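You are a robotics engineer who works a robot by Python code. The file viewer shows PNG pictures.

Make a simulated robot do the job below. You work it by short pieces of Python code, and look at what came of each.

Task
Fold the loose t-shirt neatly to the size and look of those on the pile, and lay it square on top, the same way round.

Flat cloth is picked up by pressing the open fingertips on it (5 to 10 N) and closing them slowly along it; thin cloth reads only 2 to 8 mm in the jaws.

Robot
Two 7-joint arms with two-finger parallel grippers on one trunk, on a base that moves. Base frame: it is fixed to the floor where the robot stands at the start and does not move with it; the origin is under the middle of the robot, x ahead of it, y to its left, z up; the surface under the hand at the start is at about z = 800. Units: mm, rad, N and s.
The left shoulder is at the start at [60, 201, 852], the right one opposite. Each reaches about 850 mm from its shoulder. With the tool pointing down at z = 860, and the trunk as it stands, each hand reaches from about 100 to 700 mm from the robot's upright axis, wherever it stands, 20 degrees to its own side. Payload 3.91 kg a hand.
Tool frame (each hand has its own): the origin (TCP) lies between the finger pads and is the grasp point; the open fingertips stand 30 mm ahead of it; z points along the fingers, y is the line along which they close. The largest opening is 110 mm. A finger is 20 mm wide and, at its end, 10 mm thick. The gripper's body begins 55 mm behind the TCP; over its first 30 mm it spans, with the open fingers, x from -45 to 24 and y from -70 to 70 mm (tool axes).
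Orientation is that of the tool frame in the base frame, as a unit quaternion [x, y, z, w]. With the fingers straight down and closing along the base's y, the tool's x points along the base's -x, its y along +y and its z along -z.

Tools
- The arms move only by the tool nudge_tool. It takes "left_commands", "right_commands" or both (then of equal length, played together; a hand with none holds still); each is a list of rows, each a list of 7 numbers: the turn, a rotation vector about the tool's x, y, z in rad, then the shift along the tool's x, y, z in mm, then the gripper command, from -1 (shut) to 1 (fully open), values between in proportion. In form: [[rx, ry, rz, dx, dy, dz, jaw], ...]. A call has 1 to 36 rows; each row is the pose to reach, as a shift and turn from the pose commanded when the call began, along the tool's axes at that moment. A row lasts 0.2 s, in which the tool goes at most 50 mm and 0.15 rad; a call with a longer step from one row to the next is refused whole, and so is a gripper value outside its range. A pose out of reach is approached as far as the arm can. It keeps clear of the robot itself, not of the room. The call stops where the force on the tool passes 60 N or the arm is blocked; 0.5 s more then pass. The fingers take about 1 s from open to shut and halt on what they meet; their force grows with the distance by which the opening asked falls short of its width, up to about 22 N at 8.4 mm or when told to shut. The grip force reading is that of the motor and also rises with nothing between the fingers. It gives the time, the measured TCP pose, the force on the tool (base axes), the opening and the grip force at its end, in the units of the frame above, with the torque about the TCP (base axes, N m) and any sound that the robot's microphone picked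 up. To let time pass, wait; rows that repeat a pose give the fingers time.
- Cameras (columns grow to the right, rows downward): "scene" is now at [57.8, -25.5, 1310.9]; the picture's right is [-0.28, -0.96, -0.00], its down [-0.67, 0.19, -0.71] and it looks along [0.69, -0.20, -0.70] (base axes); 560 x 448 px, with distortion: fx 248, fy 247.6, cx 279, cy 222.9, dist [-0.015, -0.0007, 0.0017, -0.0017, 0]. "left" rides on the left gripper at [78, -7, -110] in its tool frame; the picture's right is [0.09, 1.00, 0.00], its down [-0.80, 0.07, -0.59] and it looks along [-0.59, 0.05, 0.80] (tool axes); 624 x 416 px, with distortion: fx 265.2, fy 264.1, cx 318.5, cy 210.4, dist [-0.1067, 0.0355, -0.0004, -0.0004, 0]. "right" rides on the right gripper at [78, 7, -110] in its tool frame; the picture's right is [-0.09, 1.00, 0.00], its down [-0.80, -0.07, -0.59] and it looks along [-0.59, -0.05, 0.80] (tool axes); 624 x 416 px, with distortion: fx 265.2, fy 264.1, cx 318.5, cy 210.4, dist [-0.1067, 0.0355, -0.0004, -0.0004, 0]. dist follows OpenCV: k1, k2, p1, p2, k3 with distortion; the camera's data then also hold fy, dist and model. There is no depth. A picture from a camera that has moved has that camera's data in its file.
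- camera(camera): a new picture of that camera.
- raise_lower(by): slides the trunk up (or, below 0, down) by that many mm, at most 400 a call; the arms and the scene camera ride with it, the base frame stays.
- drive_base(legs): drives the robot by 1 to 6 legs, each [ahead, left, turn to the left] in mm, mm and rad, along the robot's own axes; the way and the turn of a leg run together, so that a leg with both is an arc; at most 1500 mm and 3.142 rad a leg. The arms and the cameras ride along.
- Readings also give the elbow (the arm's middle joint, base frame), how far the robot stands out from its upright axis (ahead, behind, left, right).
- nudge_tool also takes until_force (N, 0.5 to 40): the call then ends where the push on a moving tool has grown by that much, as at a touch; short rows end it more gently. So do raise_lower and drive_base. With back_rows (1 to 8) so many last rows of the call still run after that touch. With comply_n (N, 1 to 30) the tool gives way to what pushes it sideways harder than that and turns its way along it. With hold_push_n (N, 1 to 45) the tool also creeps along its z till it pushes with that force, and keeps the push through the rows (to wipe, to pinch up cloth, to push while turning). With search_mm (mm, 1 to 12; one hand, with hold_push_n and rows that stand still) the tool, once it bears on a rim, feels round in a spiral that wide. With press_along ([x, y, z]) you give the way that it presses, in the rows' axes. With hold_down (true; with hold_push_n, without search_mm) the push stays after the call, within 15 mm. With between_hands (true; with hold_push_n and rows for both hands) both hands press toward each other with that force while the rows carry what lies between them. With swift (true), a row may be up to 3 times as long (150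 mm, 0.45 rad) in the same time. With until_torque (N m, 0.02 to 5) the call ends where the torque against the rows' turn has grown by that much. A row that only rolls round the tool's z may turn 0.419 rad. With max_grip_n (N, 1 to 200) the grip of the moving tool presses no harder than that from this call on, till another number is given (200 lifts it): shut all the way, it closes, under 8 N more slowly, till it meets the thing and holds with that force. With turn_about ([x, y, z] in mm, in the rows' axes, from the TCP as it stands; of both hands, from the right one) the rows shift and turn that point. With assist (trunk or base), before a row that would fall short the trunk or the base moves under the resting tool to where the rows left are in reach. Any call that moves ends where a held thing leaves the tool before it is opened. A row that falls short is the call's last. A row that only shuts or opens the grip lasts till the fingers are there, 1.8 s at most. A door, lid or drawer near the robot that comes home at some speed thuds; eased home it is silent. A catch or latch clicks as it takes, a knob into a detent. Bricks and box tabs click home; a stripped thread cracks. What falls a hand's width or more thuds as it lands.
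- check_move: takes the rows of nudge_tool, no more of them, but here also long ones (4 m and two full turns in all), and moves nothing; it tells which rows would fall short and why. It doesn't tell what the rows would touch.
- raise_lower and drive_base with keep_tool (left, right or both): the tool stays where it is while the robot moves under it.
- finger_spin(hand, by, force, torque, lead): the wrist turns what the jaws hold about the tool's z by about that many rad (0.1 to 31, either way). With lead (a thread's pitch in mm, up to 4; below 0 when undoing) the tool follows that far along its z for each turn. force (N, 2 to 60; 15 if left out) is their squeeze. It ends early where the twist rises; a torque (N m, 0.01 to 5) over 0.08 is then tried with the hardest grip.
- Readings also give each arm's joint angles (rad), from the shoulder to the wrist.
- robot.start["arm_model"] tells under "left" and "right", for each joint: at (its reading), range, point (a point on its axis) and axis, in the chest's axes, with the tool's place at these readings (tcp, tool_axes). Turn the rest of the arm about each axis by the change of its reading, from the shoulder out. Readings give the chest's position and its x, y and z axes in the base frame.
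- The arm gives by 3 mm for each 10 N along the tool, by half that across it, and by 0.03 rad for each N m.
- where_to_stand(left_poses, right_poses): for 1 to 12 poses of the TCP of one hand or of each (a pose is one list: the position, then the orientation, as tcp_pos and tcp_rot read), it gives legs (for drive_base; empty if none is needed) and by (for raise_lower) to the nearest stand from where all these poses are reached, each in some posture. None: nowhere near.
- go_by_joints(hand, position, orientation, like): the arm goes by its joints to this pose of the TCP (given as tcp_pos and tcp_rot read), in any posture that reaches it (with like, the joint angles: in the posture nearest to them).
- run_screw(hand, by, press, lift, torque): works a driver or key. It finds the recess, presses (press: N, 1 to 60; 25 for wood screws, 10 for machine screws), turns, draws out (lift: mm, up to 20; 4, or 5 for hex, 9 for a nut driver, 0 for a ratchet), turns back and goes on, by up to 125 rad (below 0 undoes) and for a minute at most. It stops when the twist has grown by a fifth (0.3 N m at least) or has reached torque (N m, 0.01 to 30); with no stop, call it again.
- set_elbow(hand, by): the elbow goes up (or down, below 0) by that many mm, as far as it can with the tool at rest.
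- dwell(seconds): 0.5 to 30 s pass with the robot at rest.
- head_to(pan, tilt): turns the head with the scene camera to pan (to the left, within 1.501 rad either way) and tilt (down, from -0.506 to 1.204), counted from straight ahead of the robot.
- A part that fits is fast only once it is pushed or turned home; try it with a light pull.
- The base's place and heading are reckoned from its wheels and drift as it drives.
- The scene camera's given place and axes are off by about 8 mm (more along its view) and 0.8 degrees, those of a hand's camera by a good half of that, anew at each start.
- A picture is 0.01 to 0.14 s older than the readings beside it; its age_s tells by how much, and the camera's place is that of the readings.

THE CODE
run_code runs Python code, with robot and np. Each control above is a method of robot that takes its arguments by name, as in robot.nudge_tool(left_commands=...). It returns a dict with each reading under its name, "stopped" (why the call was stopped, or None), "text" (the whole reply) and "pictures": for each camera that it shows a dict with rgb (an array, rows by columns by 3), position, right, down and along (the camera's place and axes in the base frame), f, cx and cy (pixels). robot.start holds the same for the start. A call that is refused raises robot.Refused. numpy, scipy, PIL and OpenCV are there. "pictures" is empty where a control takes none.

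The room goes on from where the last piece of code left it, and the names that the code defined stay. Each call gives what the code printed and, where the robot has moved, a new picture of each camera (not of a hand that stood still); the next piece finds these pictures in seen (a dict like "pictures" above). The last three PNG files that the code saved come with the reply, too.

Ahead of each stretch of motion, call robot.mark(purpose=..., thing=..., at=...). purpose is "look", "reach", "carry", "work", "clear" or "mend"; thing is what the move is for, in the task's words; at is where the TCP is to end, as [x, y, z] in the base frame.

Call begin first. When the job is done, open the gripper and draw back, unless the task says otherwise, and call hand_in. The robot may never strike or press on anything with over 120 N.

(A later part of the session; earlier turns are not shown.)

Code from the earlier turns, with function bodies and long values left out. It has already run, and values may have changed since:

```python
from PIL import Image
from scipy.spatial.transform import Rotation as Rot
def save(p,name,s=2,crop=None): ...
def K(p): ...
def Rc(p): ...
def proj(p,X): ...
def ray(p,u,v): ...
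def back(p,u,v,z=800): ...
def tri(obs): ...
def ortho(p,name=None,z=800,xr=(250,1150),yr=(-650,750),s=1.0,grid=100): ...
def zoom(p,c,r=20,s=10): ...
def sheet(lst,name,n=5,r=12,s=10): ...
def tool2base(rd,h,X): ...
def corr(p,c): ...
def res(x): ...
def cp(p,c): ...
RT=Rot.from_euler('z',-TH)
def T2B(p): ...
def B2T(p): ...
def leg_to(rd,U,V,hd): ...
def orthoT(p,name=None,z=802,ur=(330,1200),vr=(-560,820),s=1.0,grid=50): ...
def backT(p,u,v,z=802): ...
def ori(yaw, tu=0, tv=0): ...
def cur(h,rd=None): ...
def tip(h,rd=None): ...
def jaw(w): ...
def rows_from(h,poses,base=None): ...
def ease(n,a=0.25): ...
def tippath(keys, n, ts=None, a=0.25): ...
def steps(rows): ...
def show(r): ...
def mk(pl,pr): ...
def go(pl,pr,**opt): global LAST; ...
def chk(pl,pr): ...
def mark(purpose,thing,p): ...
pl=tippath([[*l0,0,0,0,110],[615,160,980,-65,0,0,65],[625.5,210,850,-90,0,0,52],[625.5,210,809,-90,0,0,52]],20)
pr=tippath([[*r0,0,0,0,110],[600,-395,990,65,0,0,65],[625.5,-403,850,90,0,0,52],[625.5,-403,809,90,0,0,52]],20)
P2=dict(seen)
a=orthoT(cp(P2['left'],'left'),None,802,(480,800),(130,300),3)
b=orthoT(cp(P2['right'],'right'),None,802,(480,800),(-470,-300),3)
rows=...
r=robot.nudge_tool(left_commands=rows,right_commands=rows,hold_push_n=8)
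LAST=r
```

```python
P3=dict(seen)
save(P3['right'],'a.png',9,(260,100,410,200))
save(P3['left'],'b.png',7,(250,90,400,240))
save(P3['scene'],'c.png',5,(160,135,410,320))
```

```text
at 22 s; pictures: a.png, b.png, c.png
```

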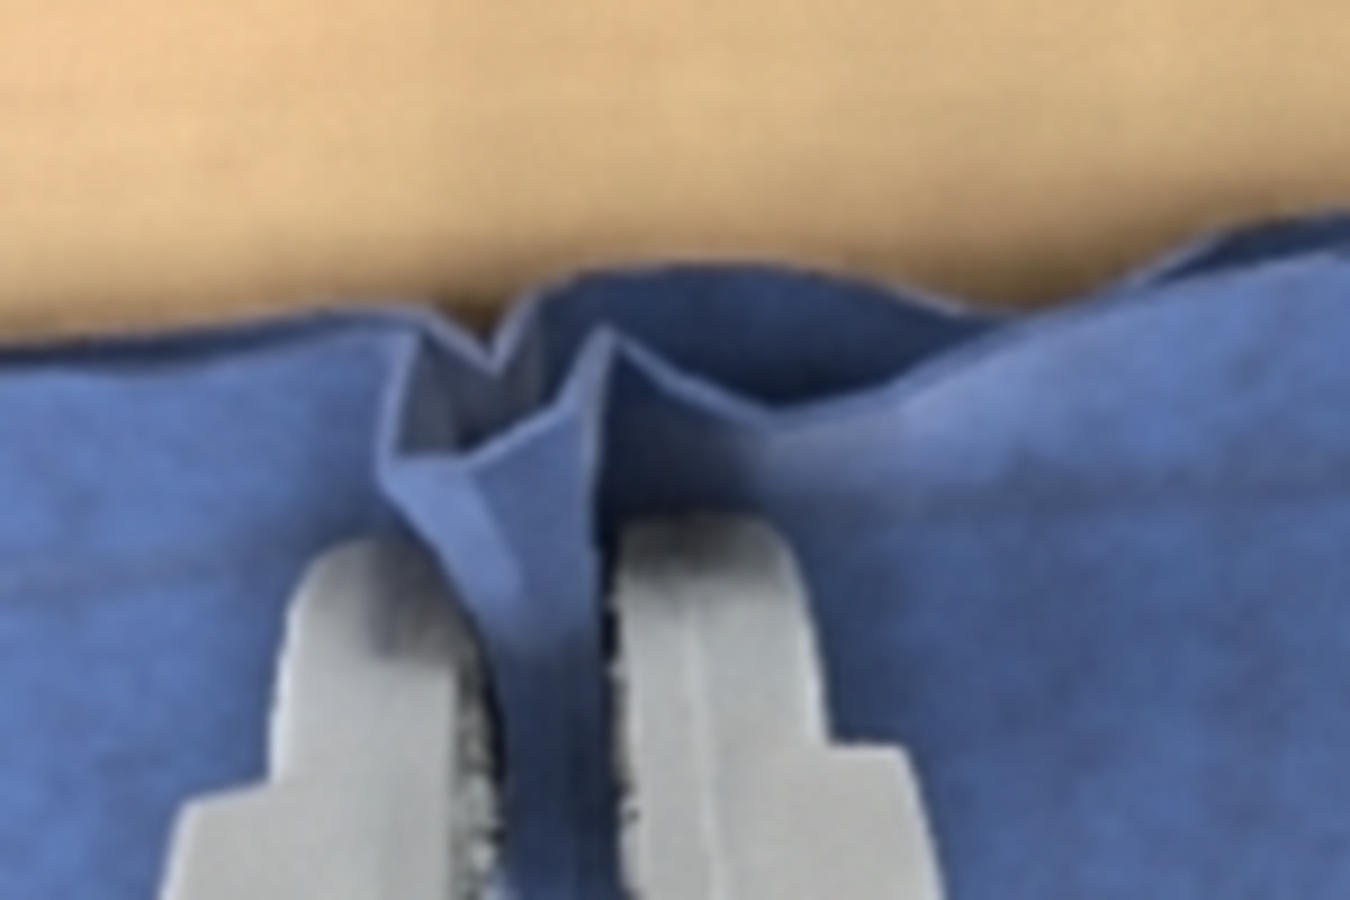

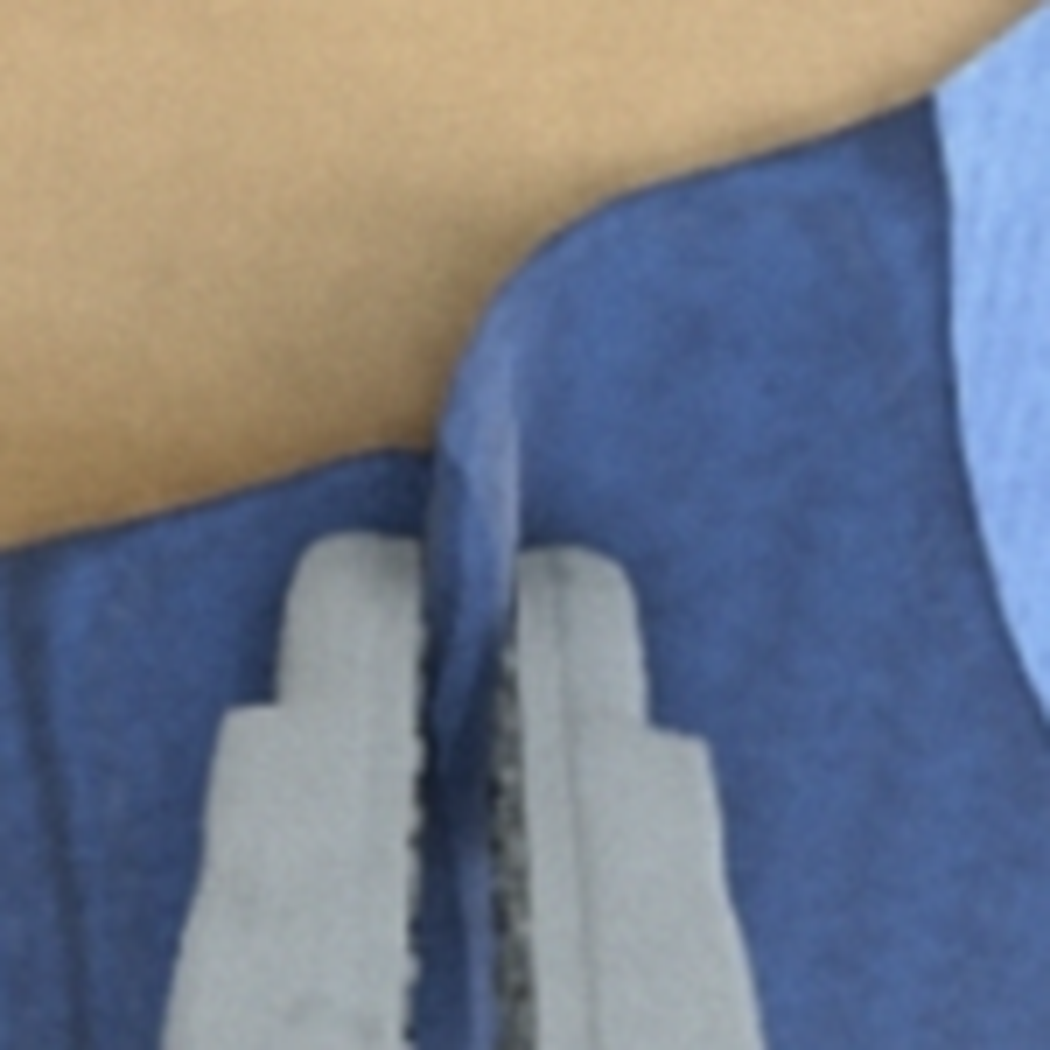

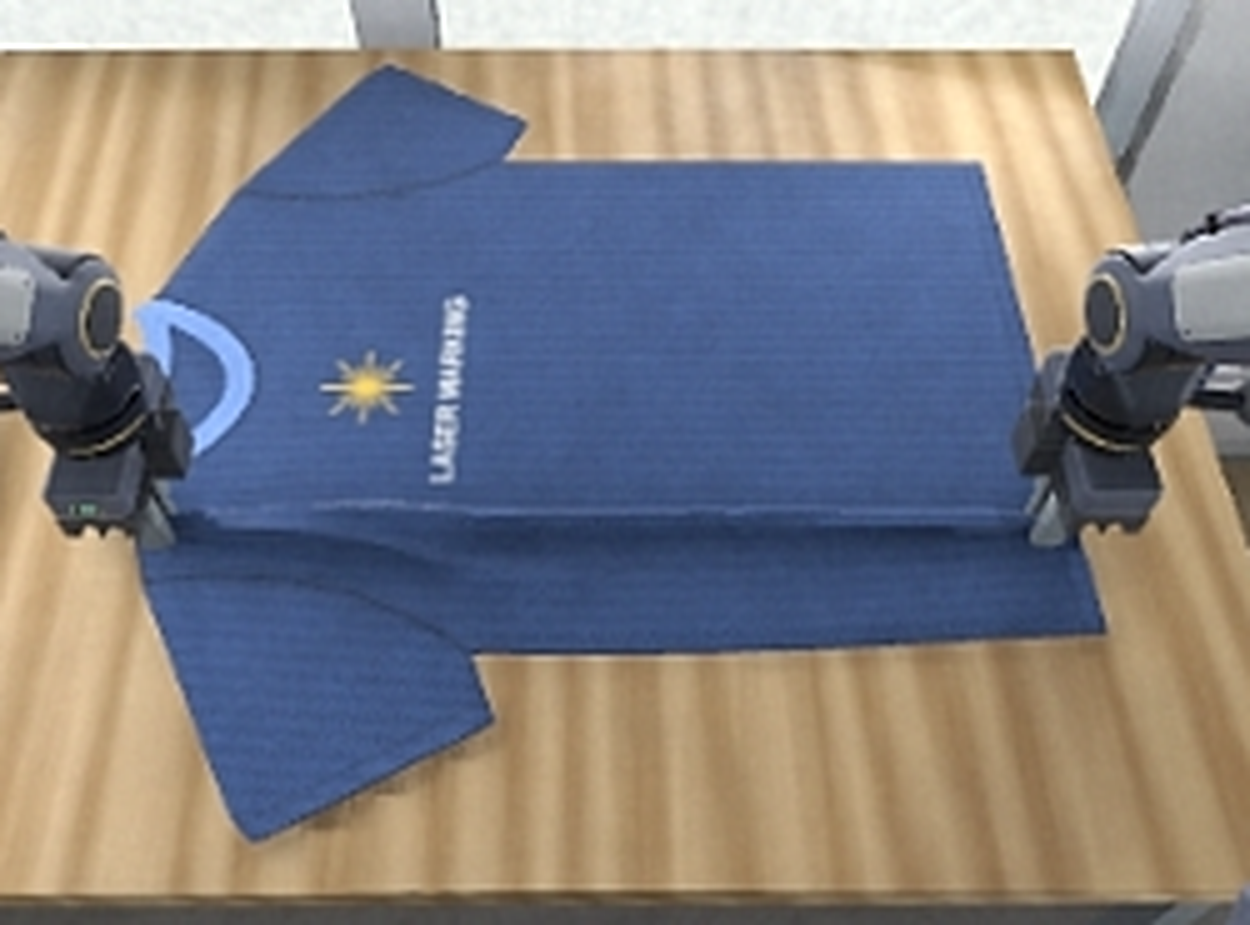

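```python
mark('work','loose t-shirt, tuck near side under',[645,213,892])
l0=tip('left'); r0=tip('right')
pl=tippath([[*l0,-90,0,0,0],[628,211,815,-90,0,0,0],[645,213,862,-90,0,0,0]],7,a=0.4)
pr=tippath([[*r0,90,0,0,0],[628,-403.5,815,90,0,0,0],[645,-406,862,90,0,0,0]],7,a=0.4)
r=go(pl,pr)
```

```text
t 24.2 stopped: None
left tip [643.8 212.7 858.7] z-axis [-0.   -0.01 -1.  ] x-axis [ 0.    1.   -0.01] F [ 0.1 -1.1 -0.5] w 4.2 gf 22.3 elbow [ 417.  247. 1309.] q [0.244, 0.773, 0.044, 1.546, -0.517, 0.815, -1.429]
right tip [ 644.1 -405.8  858.8] z-axis [-0.01  0.   -1.  ] x-axis [-0.01 -1.   -0.  ] F [-0.2  1.  -0.4] w 3.6 gf 22.0 elbow [ 416. -432. 1309.] q [0.257, 0.771, 0.031, 1.532, -0.503, 0.82, -1.457]
at 24 s; pictures: scene, right, left
```

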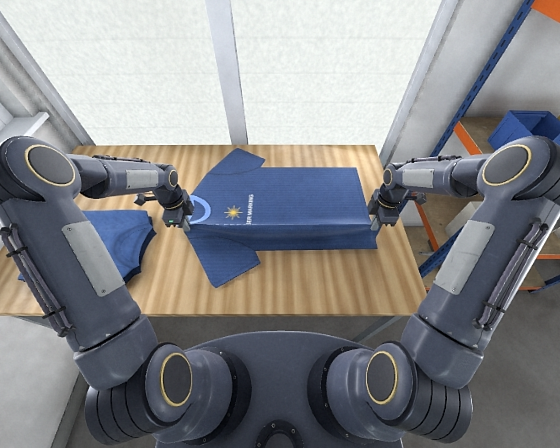

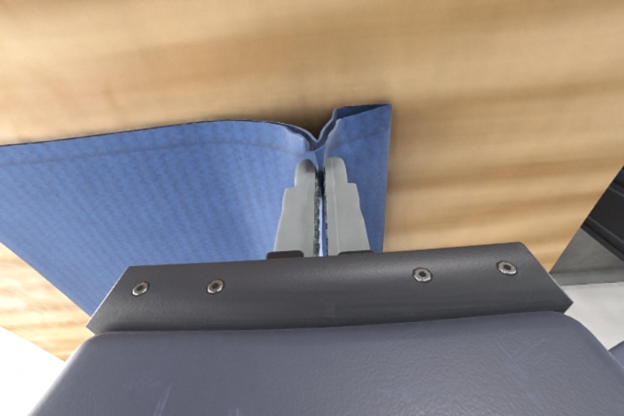

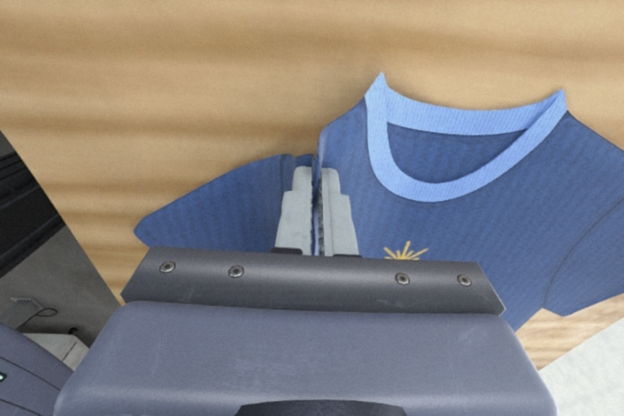

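```python
P4=dict(seen)
save(P4['right'],'a.png',9,(250,90,400,190))
save(P4['scene'],'c.png',5,(160,135,410,320))
```

```text
at 24 s; pictures: a.png, c.png
```

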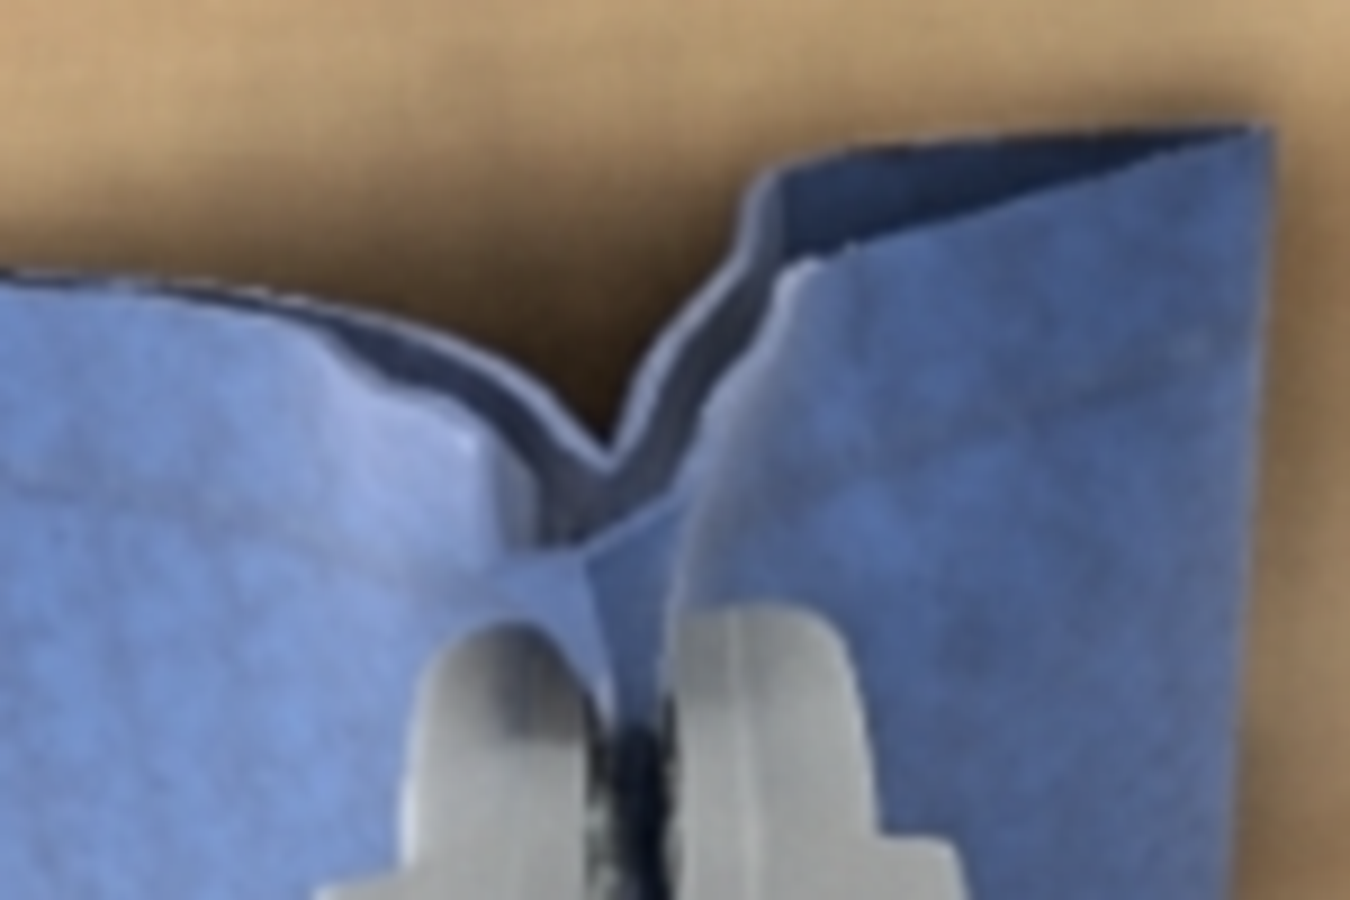

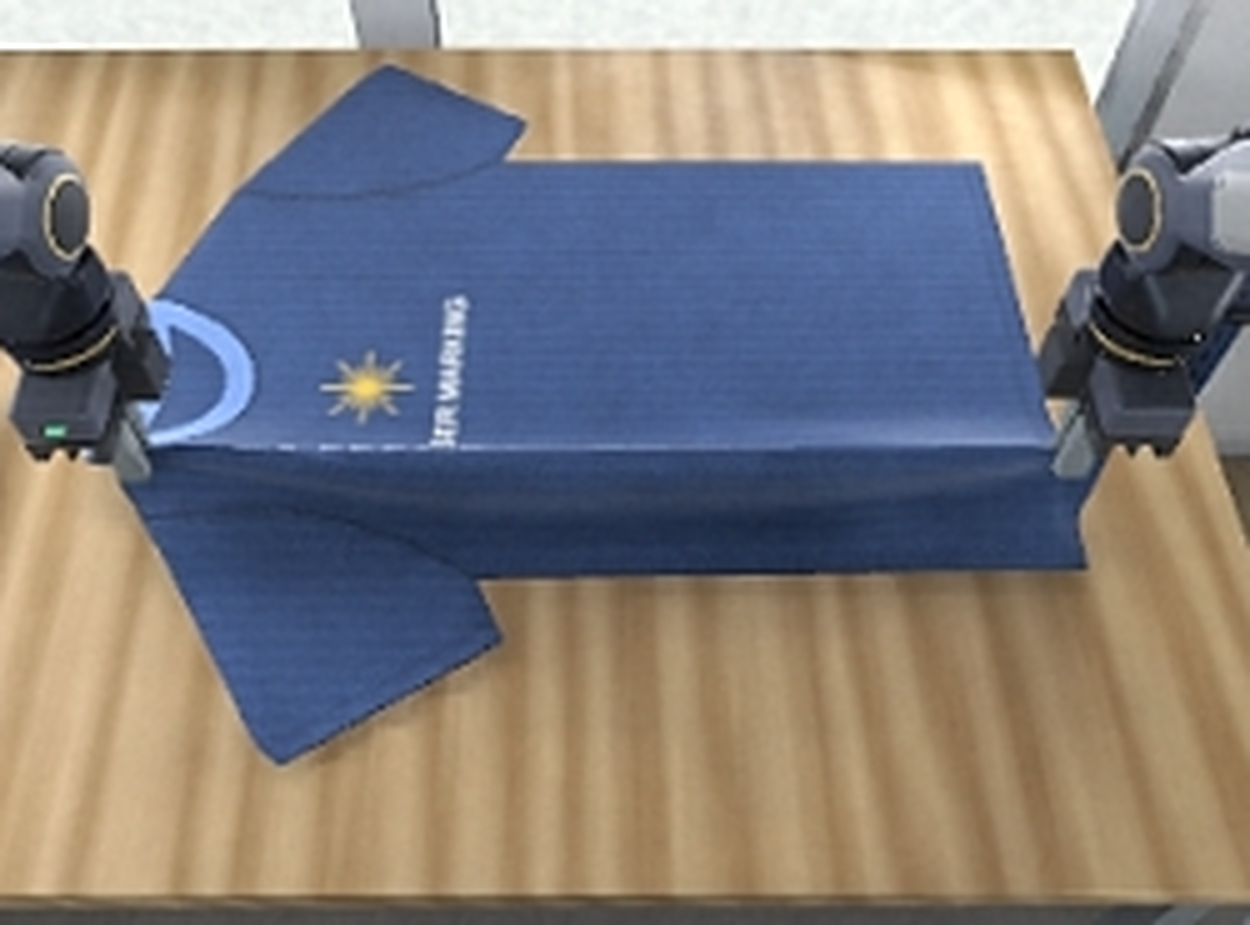

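```python
mark('work','loose t-shirt, tuck near side under',[735,215,1080])
l0=tip('left'); r0=tip('right')
pl=tippath([[*l0,-90,0,0,0],[735,215,1050,-90,0,0,0]],14,a=0.35)
pr=tippath([[*r0,90,0,0,0],[735,-408,1050,90,0,0,0]],14,a=0.35)
r=go(pl,pr); 
```

```text
t 27.4 stopped: None
left tip [ 734.4  215.  1049.7] z-axis [ 0.  0. -1.] x-axis [0. 1. 0.] F [ 0.  -1.7 -0.5] w 4.2 gf 22.4 elbow [ 419.  219. 1322.] q [0.115, 0.763, 0.115, 0.925, -0.433, 1.449, -1.555]
right tip [ 734.  -406.7 1050.7] z-axis [ 0.   -0.01 -1.  ] x-axis [ 0.   -1.    0.01] F [ 0.4  1.9 -0.7] w 3.6 gf 22.6 elbow [ 420. -404. 1321.] q [0.126, 0.761, 0.101, 0.911, -0.428, 1.457, -1.581]
at 28 s; pictures: scene, right, left
```

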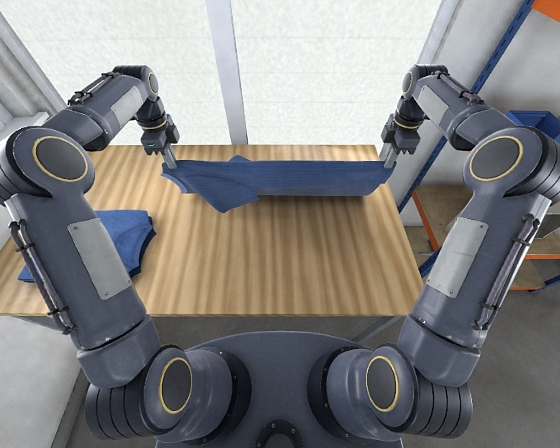

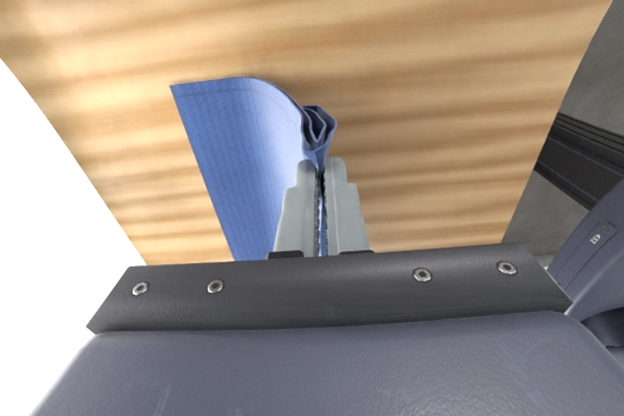

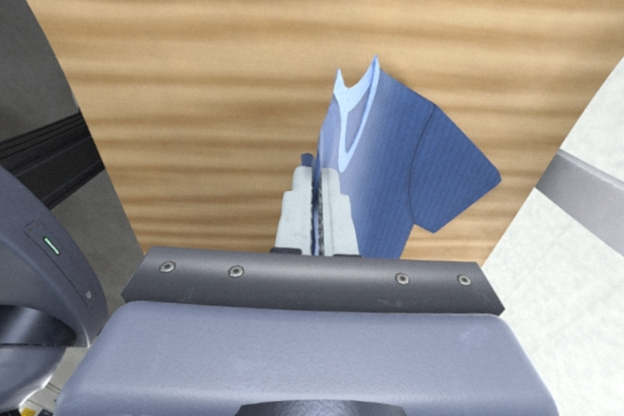

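```python
P5=dict(seen)
save(P5['right'],'a.png',6,(160,60,380,220))
save(P5['scene'],'c.png',5,(145,135,410,250))
def orthoV(p,U,name,vr=(-500,320),zr=(760,1110),s=1.6,grid=50):
    q=dict(p)
    M=np.array([[0,0,1],[0,1,0],[-1,0,0.]])
    for k in ('position','right','down','along'): q[k]=M@B2T(p[k])
    return ortho(q,name,-U,zr,vr,s,grid)
_=orthoV(cp(P5['scene'],'scene'),730,'b.png')
```

```text
at 28 s; pictures: a.png, c.png, b.png
```

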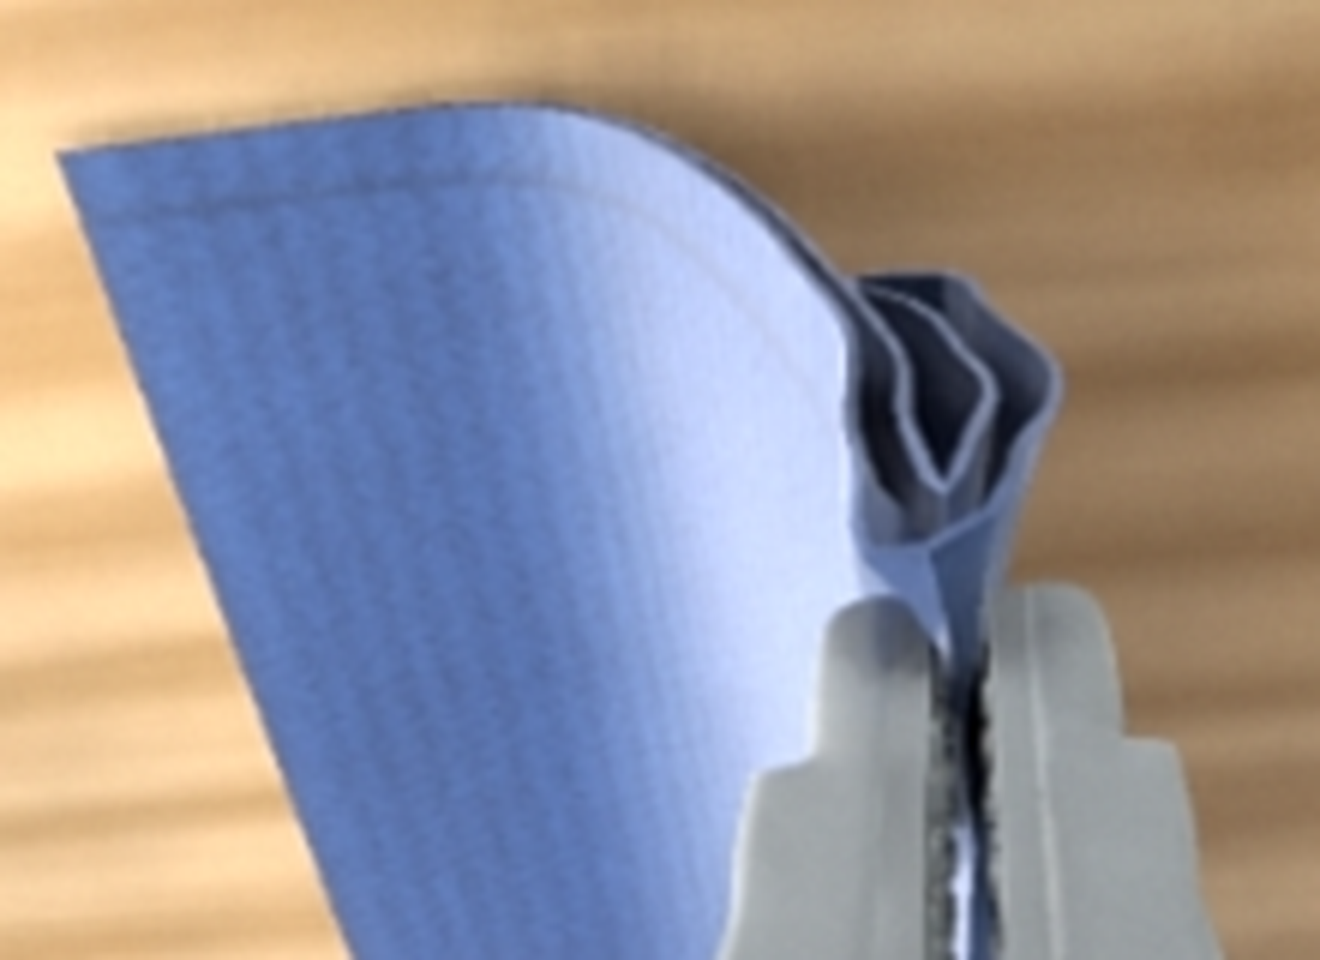

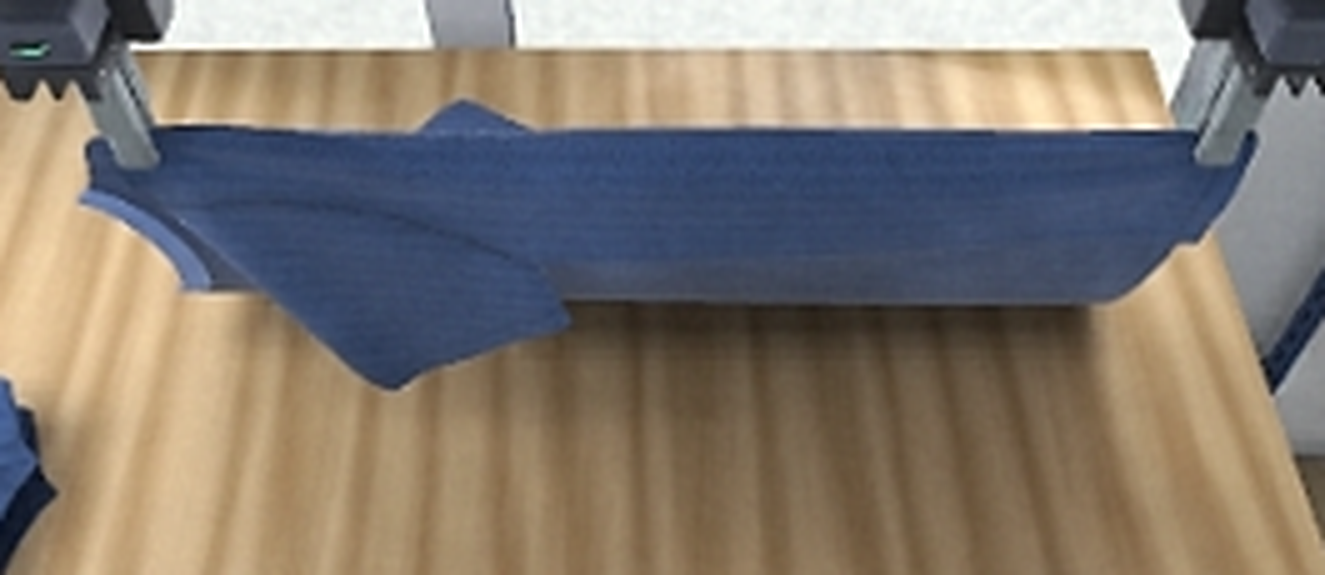

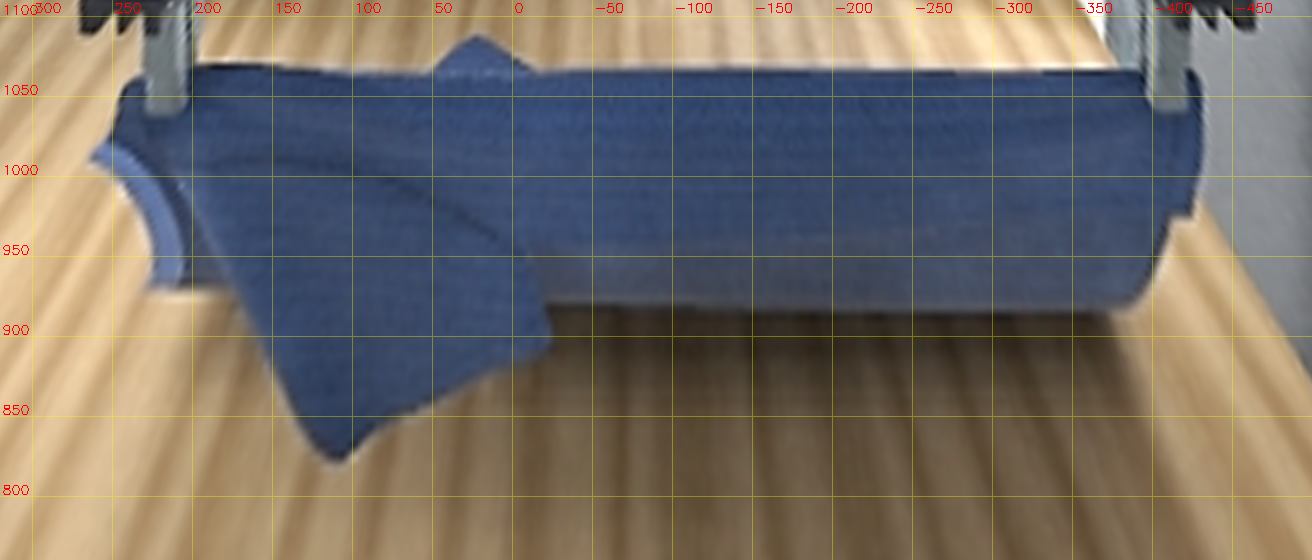

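```python
l0=tip('left'); r0=tip('right')
pl=tippath([[*l0,-90,0,0,0],[700,215,1020,-90,3,0,0],[580,215,893,-90,17,0,0],[500,213.5,834,-90,26,0,0],[465,211,814,-90,28,0,0]],26,a=0.2)
pr=tippath([[*r0,90,0,0,0],[700,-407,1020,90,3,0,0],[580,-407,893,90,17,0,0],[500,-406,834,90,26,0,0],[465,-403.5,814,90,28,0,0]],26,a=0.2)
print(pl[-1][0],pl[-1][1].apply([0,0,1]))
chk(pl,pr)
```

```text
[450.916 211.    840.488] [ 0.469  0.    -0.883]
[(np.float64(17.6), 0.029), (np.float64(17.6), 0.029)]
every row is in reach
at 28 s; pictures: scene
```

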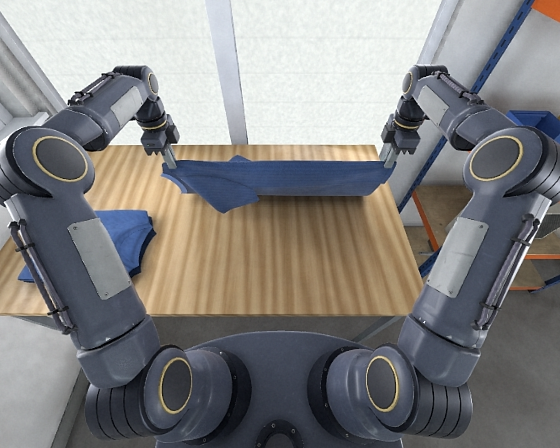

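```python
mark('work','loose t-shirt, tuck near side under',[451,211,840])
pl=tippath([[*l0,-90,0,0,0],[700,215,1020,-90,3,0,0],[592,215,905,-90,15,0,0]],13,a=0.25)
pr=tippath([[*r0,90,0,0,0],[700,-407,1020,90,3,0,0],[592,-407,905,90,15,0,0]],13,a=0.25)
r=go(pl,pr)
```

```text
t 31.5 stopped: None
left tip [591.4 214.8 905.3] z-axis [ 0.26 -0.   -0.97] x-axis [ 0.  1. -0.] F [ 0.  -1.7 -0.7] w 4.2 gf 21.9 elbow [ 332.  247. 1374.] q [0.239, 0.459, -0.014, 1.976, -0.63, 0.431, -1.33]
right tip [ 592.2 -406.8  904.3] z-axis [ 0.25  0.   -0.97] x-axis [ 0. -1. -0.] F [ 0.6  1.3 -0.6] w 3.5 gf 22.1 elbow [ 333. -432. 1373.] q [0.264, 0.459, -0.017, 1.962, -0.604, 0.436, -1.379]
at 32 s; pictures: scene, right, left
```

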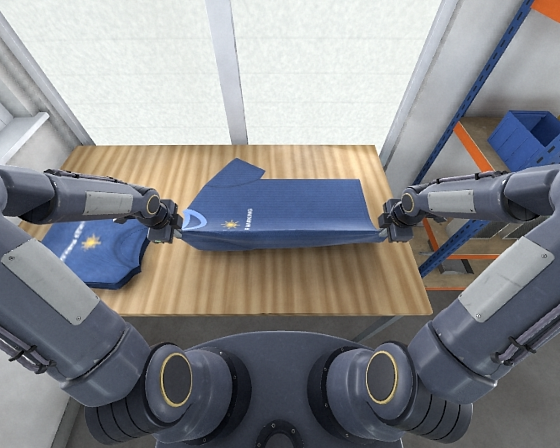

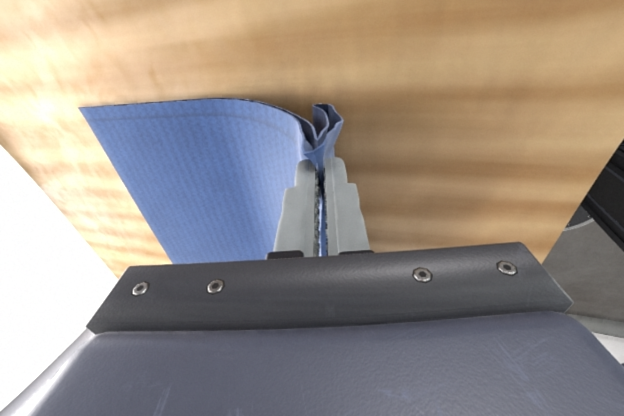

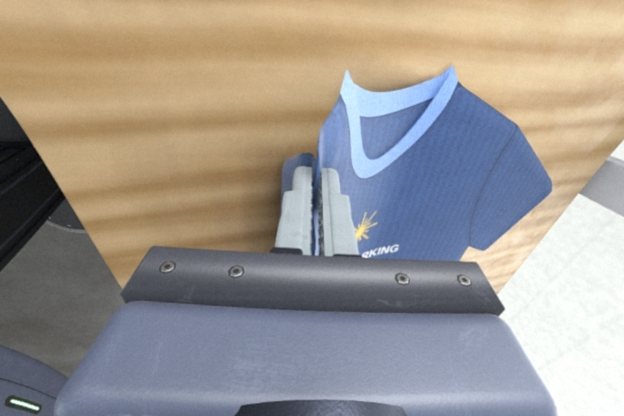

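```python
AM=robot.start['arm_model']
def fk(h,q):
    m=AM[h]; R=np.eye(3); t=np.zeros(3); pts=[]
    for i in range(7):
        a=np.array(m['axis'][i]); a=a/np.linalg.norm(a); p=np.array(m['point'][i])
        pts.append(R@p+t)
        Ri=Rot.from_rotvec(a*(q[i]-m['at'][i])).as_matrix(); t=R@(p-Ri@p)+t; R=R@Ri
    return R@np.array(m['tcp'])+t, Rot.from_matrix(R@np.array(m['tool_axes']).T), np.array(pts)
def chest(rd=None):
    rd=rd or LAST
    return B2T(rd['chest position']), RT.inv()*Rot.from_matrix(np.array(rd['chest axes']).T)
def iktrack(h,poses,q0=None,ch=None):
    c,Rc_=ch or chest(); q=np.array(q0 if q0 is not None else LAST[h+'_joint angles'],float); out=[]
    for p,R,w in poses:
        pc=Rc_.inv().apply(p-c); Rr=Rc_.inv()*R
        for it in range(30):
            P,Rq,pts=fk(h,q); e=np.r_[(pc-P)/300,(Rr*Rq.inv()).as_rotvec()]
            if np.abs(e).max()<1e-4: break
            J=np.zeros((6,7))
            for j in range(7):
                dq=q.copy(); dq[j]+=1e-5; P2_,R2,_=fk(h,dq); J[:,j]=np.r_[(P2_-P)/300,(R2*Rq.inv()).as_rotvec()]/1e-5
            q=q+np.clip(J.T@np.linalg.solve(J@J.T+1e-4*np.eye(6),e),-.2,.2)
        out.append((q.copy(),Rc_.apply(pts[3])+c,Rc_.apply(pts[5])+c,np.abs(e).max()))
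    return out
l0=tip('left'); r0=tip('right')
for tl in (8,15,28):
    pl=tippath([[*l0,-90,15,0,0],[500,213.5,834,-90,(15+3*tl)/4,0,0],[465,211,812,-90,tl,0,0]],6,a=0.2)
    for o in iktrack('left',pl): print(tl,o[0].round(2),o[1].round(),round(o[3],4))
```

```text
8 [ 0.23  0.47 -0.04  2.01 -0.66  0.4  -1.3 ] [ 338.  247. 1372.] 0.0
8 [ 0.22  0.49 -0.1   2.07 -0.71  0.33 -1.26] [ 343.  245. 1370.] 0.0
8 [ 0.19  0.51 -0.17  2.14 -0.76  0.26 -1.22] [ 351.  242. 1367.] 0.0
8 [ 0.15  0.55 -0.26  2.2  -0.82  0.17 -1.16] [ 363.  235. 1363.] 0.0
8 [ 0.08  0.6  -0.39  2.26 -0.87  0.06 -1.11] [ 380.  221. 1358.] 0.0001
8 [ 0.03  0.64 -0.46  2.29 -0.88 -0.   -1.09] [ 390.  211. 1354.] 0.0
15 [ 0.22  0.47 -0.05  2.02 -0.67  0.38 -1.29] [ 337.  246. 1373.] 0.0
15 [ 0.19  0.48 -0.14  2.1  -0.74  0.27 -1.23] [ 342.  242. 1372.] 0.0001
15 [ 0.12  0.51 -0.27  2.19 -0.83  0.13 -1.15] [ 352.  232. 1371.] 0.0
15 [ 0.    0.57 -0.47  2.26 -0.89 -0.03 -1.08] [ 372.  209. 1368.] 0.0
15 [-0.11  0.68 -0.66  2.33 -0.87 -0.23 -1.09] [ 399.  180. 1357.] 0.0
15 [-0.13  0.73 -0.72  2.37 -0.83 -0.32 -1.13] [ 412.  169. 1348.] 0.0
28 [ 0.22  0.46 -0.07  2.04 -0.69  0.34 -1.28] [ 335.  245. 1375.] 0.0
28 [ 0.12  0.48 -0.25  2.16 -0.82  0.13 -1.15] [ 343.  231. 1377.] 0.0
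28 [-0.11  0.57 -0.59  2.27 -0.89 -0.16 -1.05] [ 369.  190. 1376.] 0.0001
28 [-0.19  0.7  -0.77  2.36 -0.77 -0.43 -1.16] [ 401.  162. 1359.] 0.0
28 [-0.15  0.82 -0.82  2.45 -0.68 -0.69 -1.28] [ 433.  156. 1331.] 0.0
28 [-0.11  0.89 -0.82  2.49 -0.64 -0.81 -1.33] [ 449.  158. 1312.] 0.0
at 32 s; pictures: none, as the robot has not moved
```

```python
mark('work','loose t-shirt, tuck near side under',[457,211,840])
pl=tippath([[*l0,-90,15,0,0],[560,215,876,-90,15,0,0],[500,214,831,-90,15,0,0],[465,211,811,-90,15,0,0]],13,a=0.25)
pr=tippath([[*r0,90,15,0,0],[560,-407,876,90,15,0,0],[500,-406,831,90,15,0,0],[465,-403.5,811,90,15,0,0]],13,a=0.25)
r=go(pl,pr)
P6=dict(seen)
```

```text
t 34.6 stopped: None
left tip [464.7 210.9 811.2] z-axis [ 0.26  0.01 -0.97] x-axis [0.   1.   0.01] F [ 0.2 -0.7  0.2] w 4.3 gf 21.5 elbow [ 410.  171. 1349.] q [-0.122, 0.724, -0.702, 2.374, -0.773, -0.309, -1.182]
right tip [ 465.3 -404.4  811.1] z-axis [ 0.26 -0.01 -0.96] x-axis [ 0.   -1.    0.01] F [1.3 0.7 1.2] w 3.6 gf 22.3 elbow [ 402. -376. 1349.] q [-0.028, 0.686, -0.642, 2.36, -0.74, -0.281, -1.276]
at 35 s; pictures: scene, right, left
```

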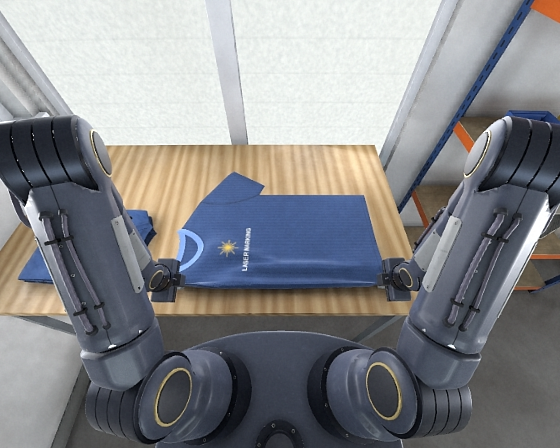

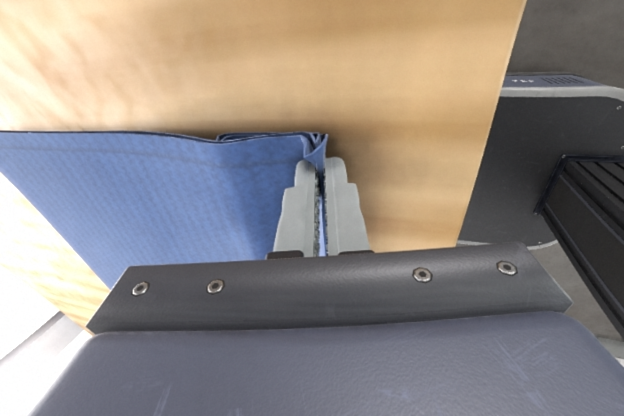

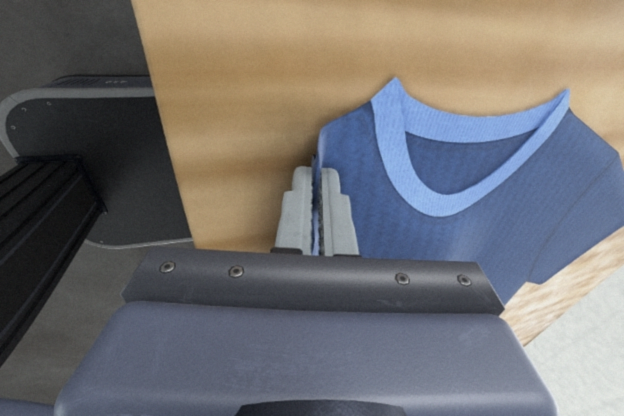

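```python
save(P6['right'],'a.png',7,(180,100,370,200))
_=orthoT(cp(P6['scene'],'scene'),'b.png',805,(370,1030),(-500,340),1.6)
_=orthoT(cp(P6['right'],'right'),'c.png',805,(400,700),(-470,-300),3)
```

```text
at 35 s; pictures: a.png, b.png, c.png
```

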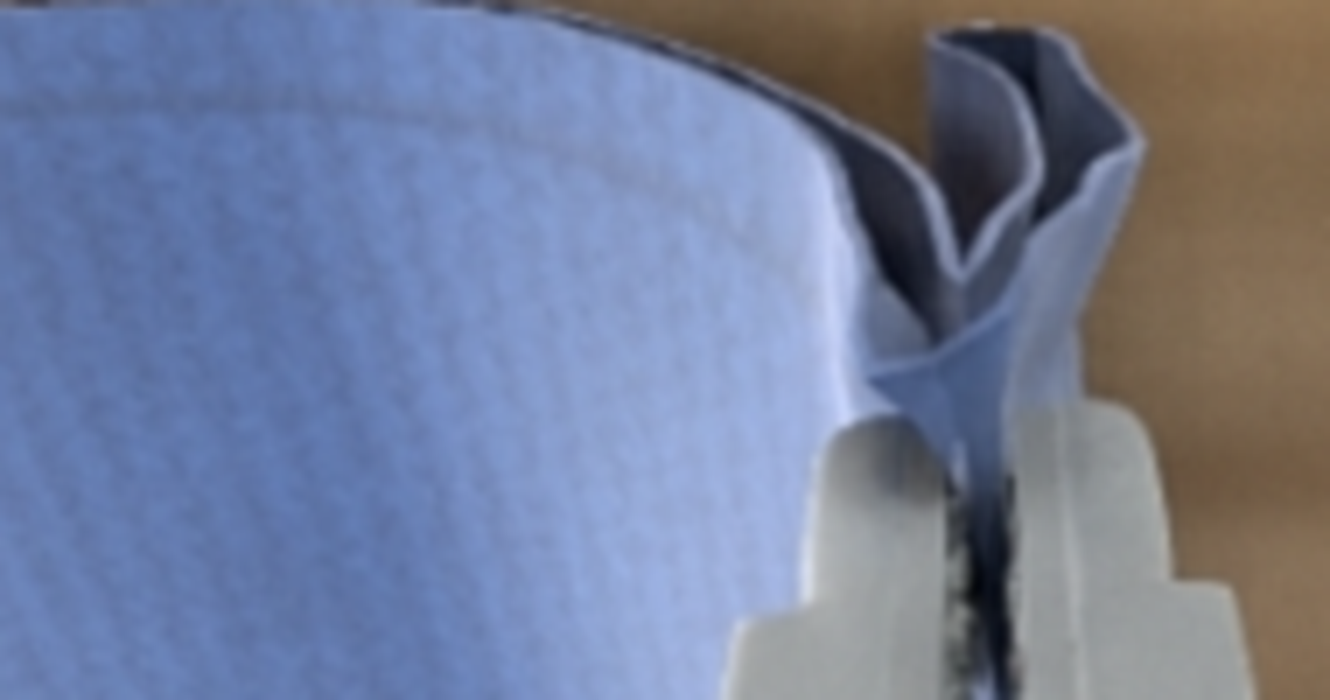

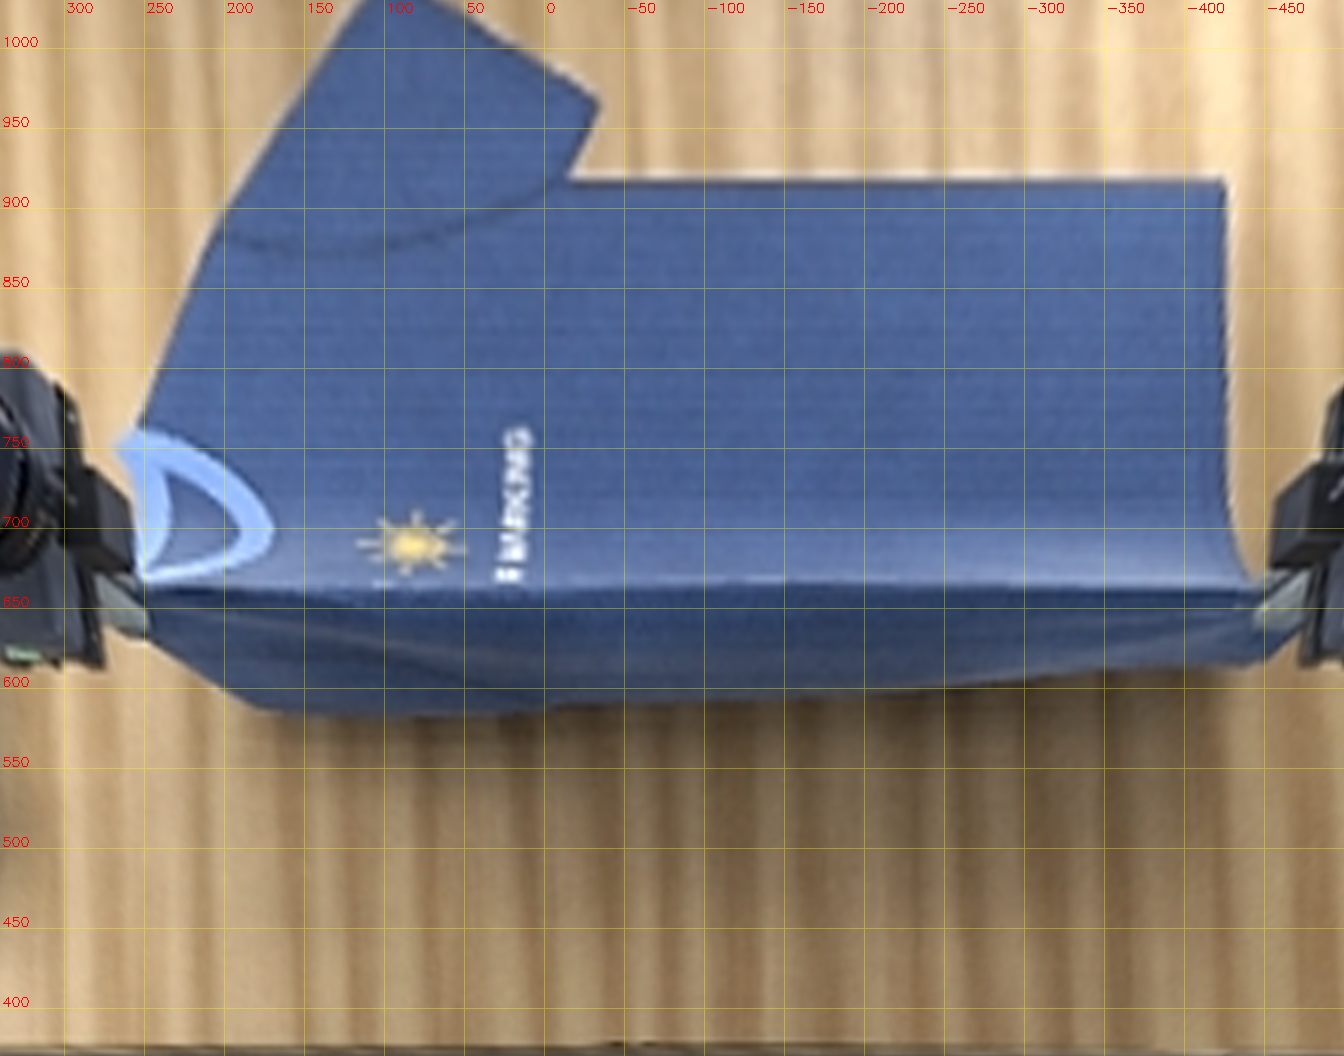

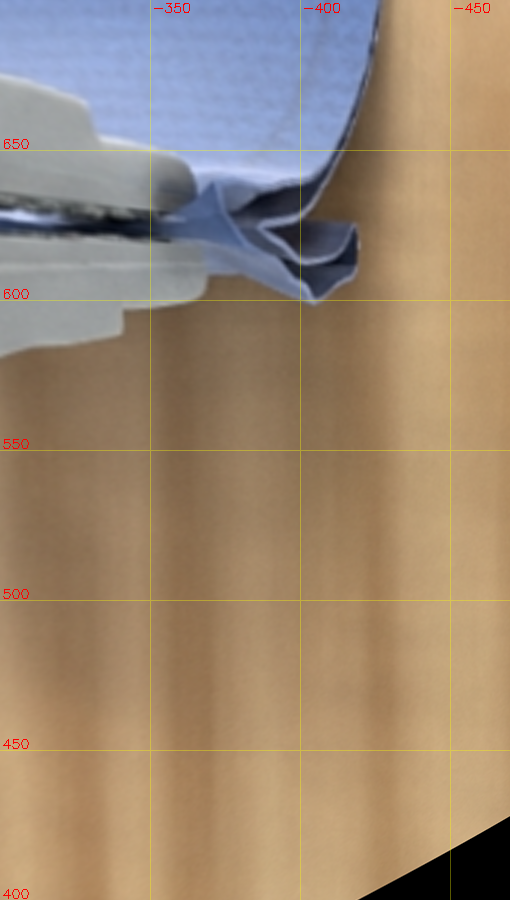

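```python
P7=dict(seen)
save(P7['right'],'a.png',7,(180,100,370,200))
_=orthoT(cp(P7['scene'],'scene'),'b.png',805,(370,1030),(-500,340),1.6)
_=orthoT(cp(P7['right'],'right'),'c.png',805,(400,700),(-470,-300),3)
```

```text
at 35 s; pictures: a.png, b.png, c.png
```

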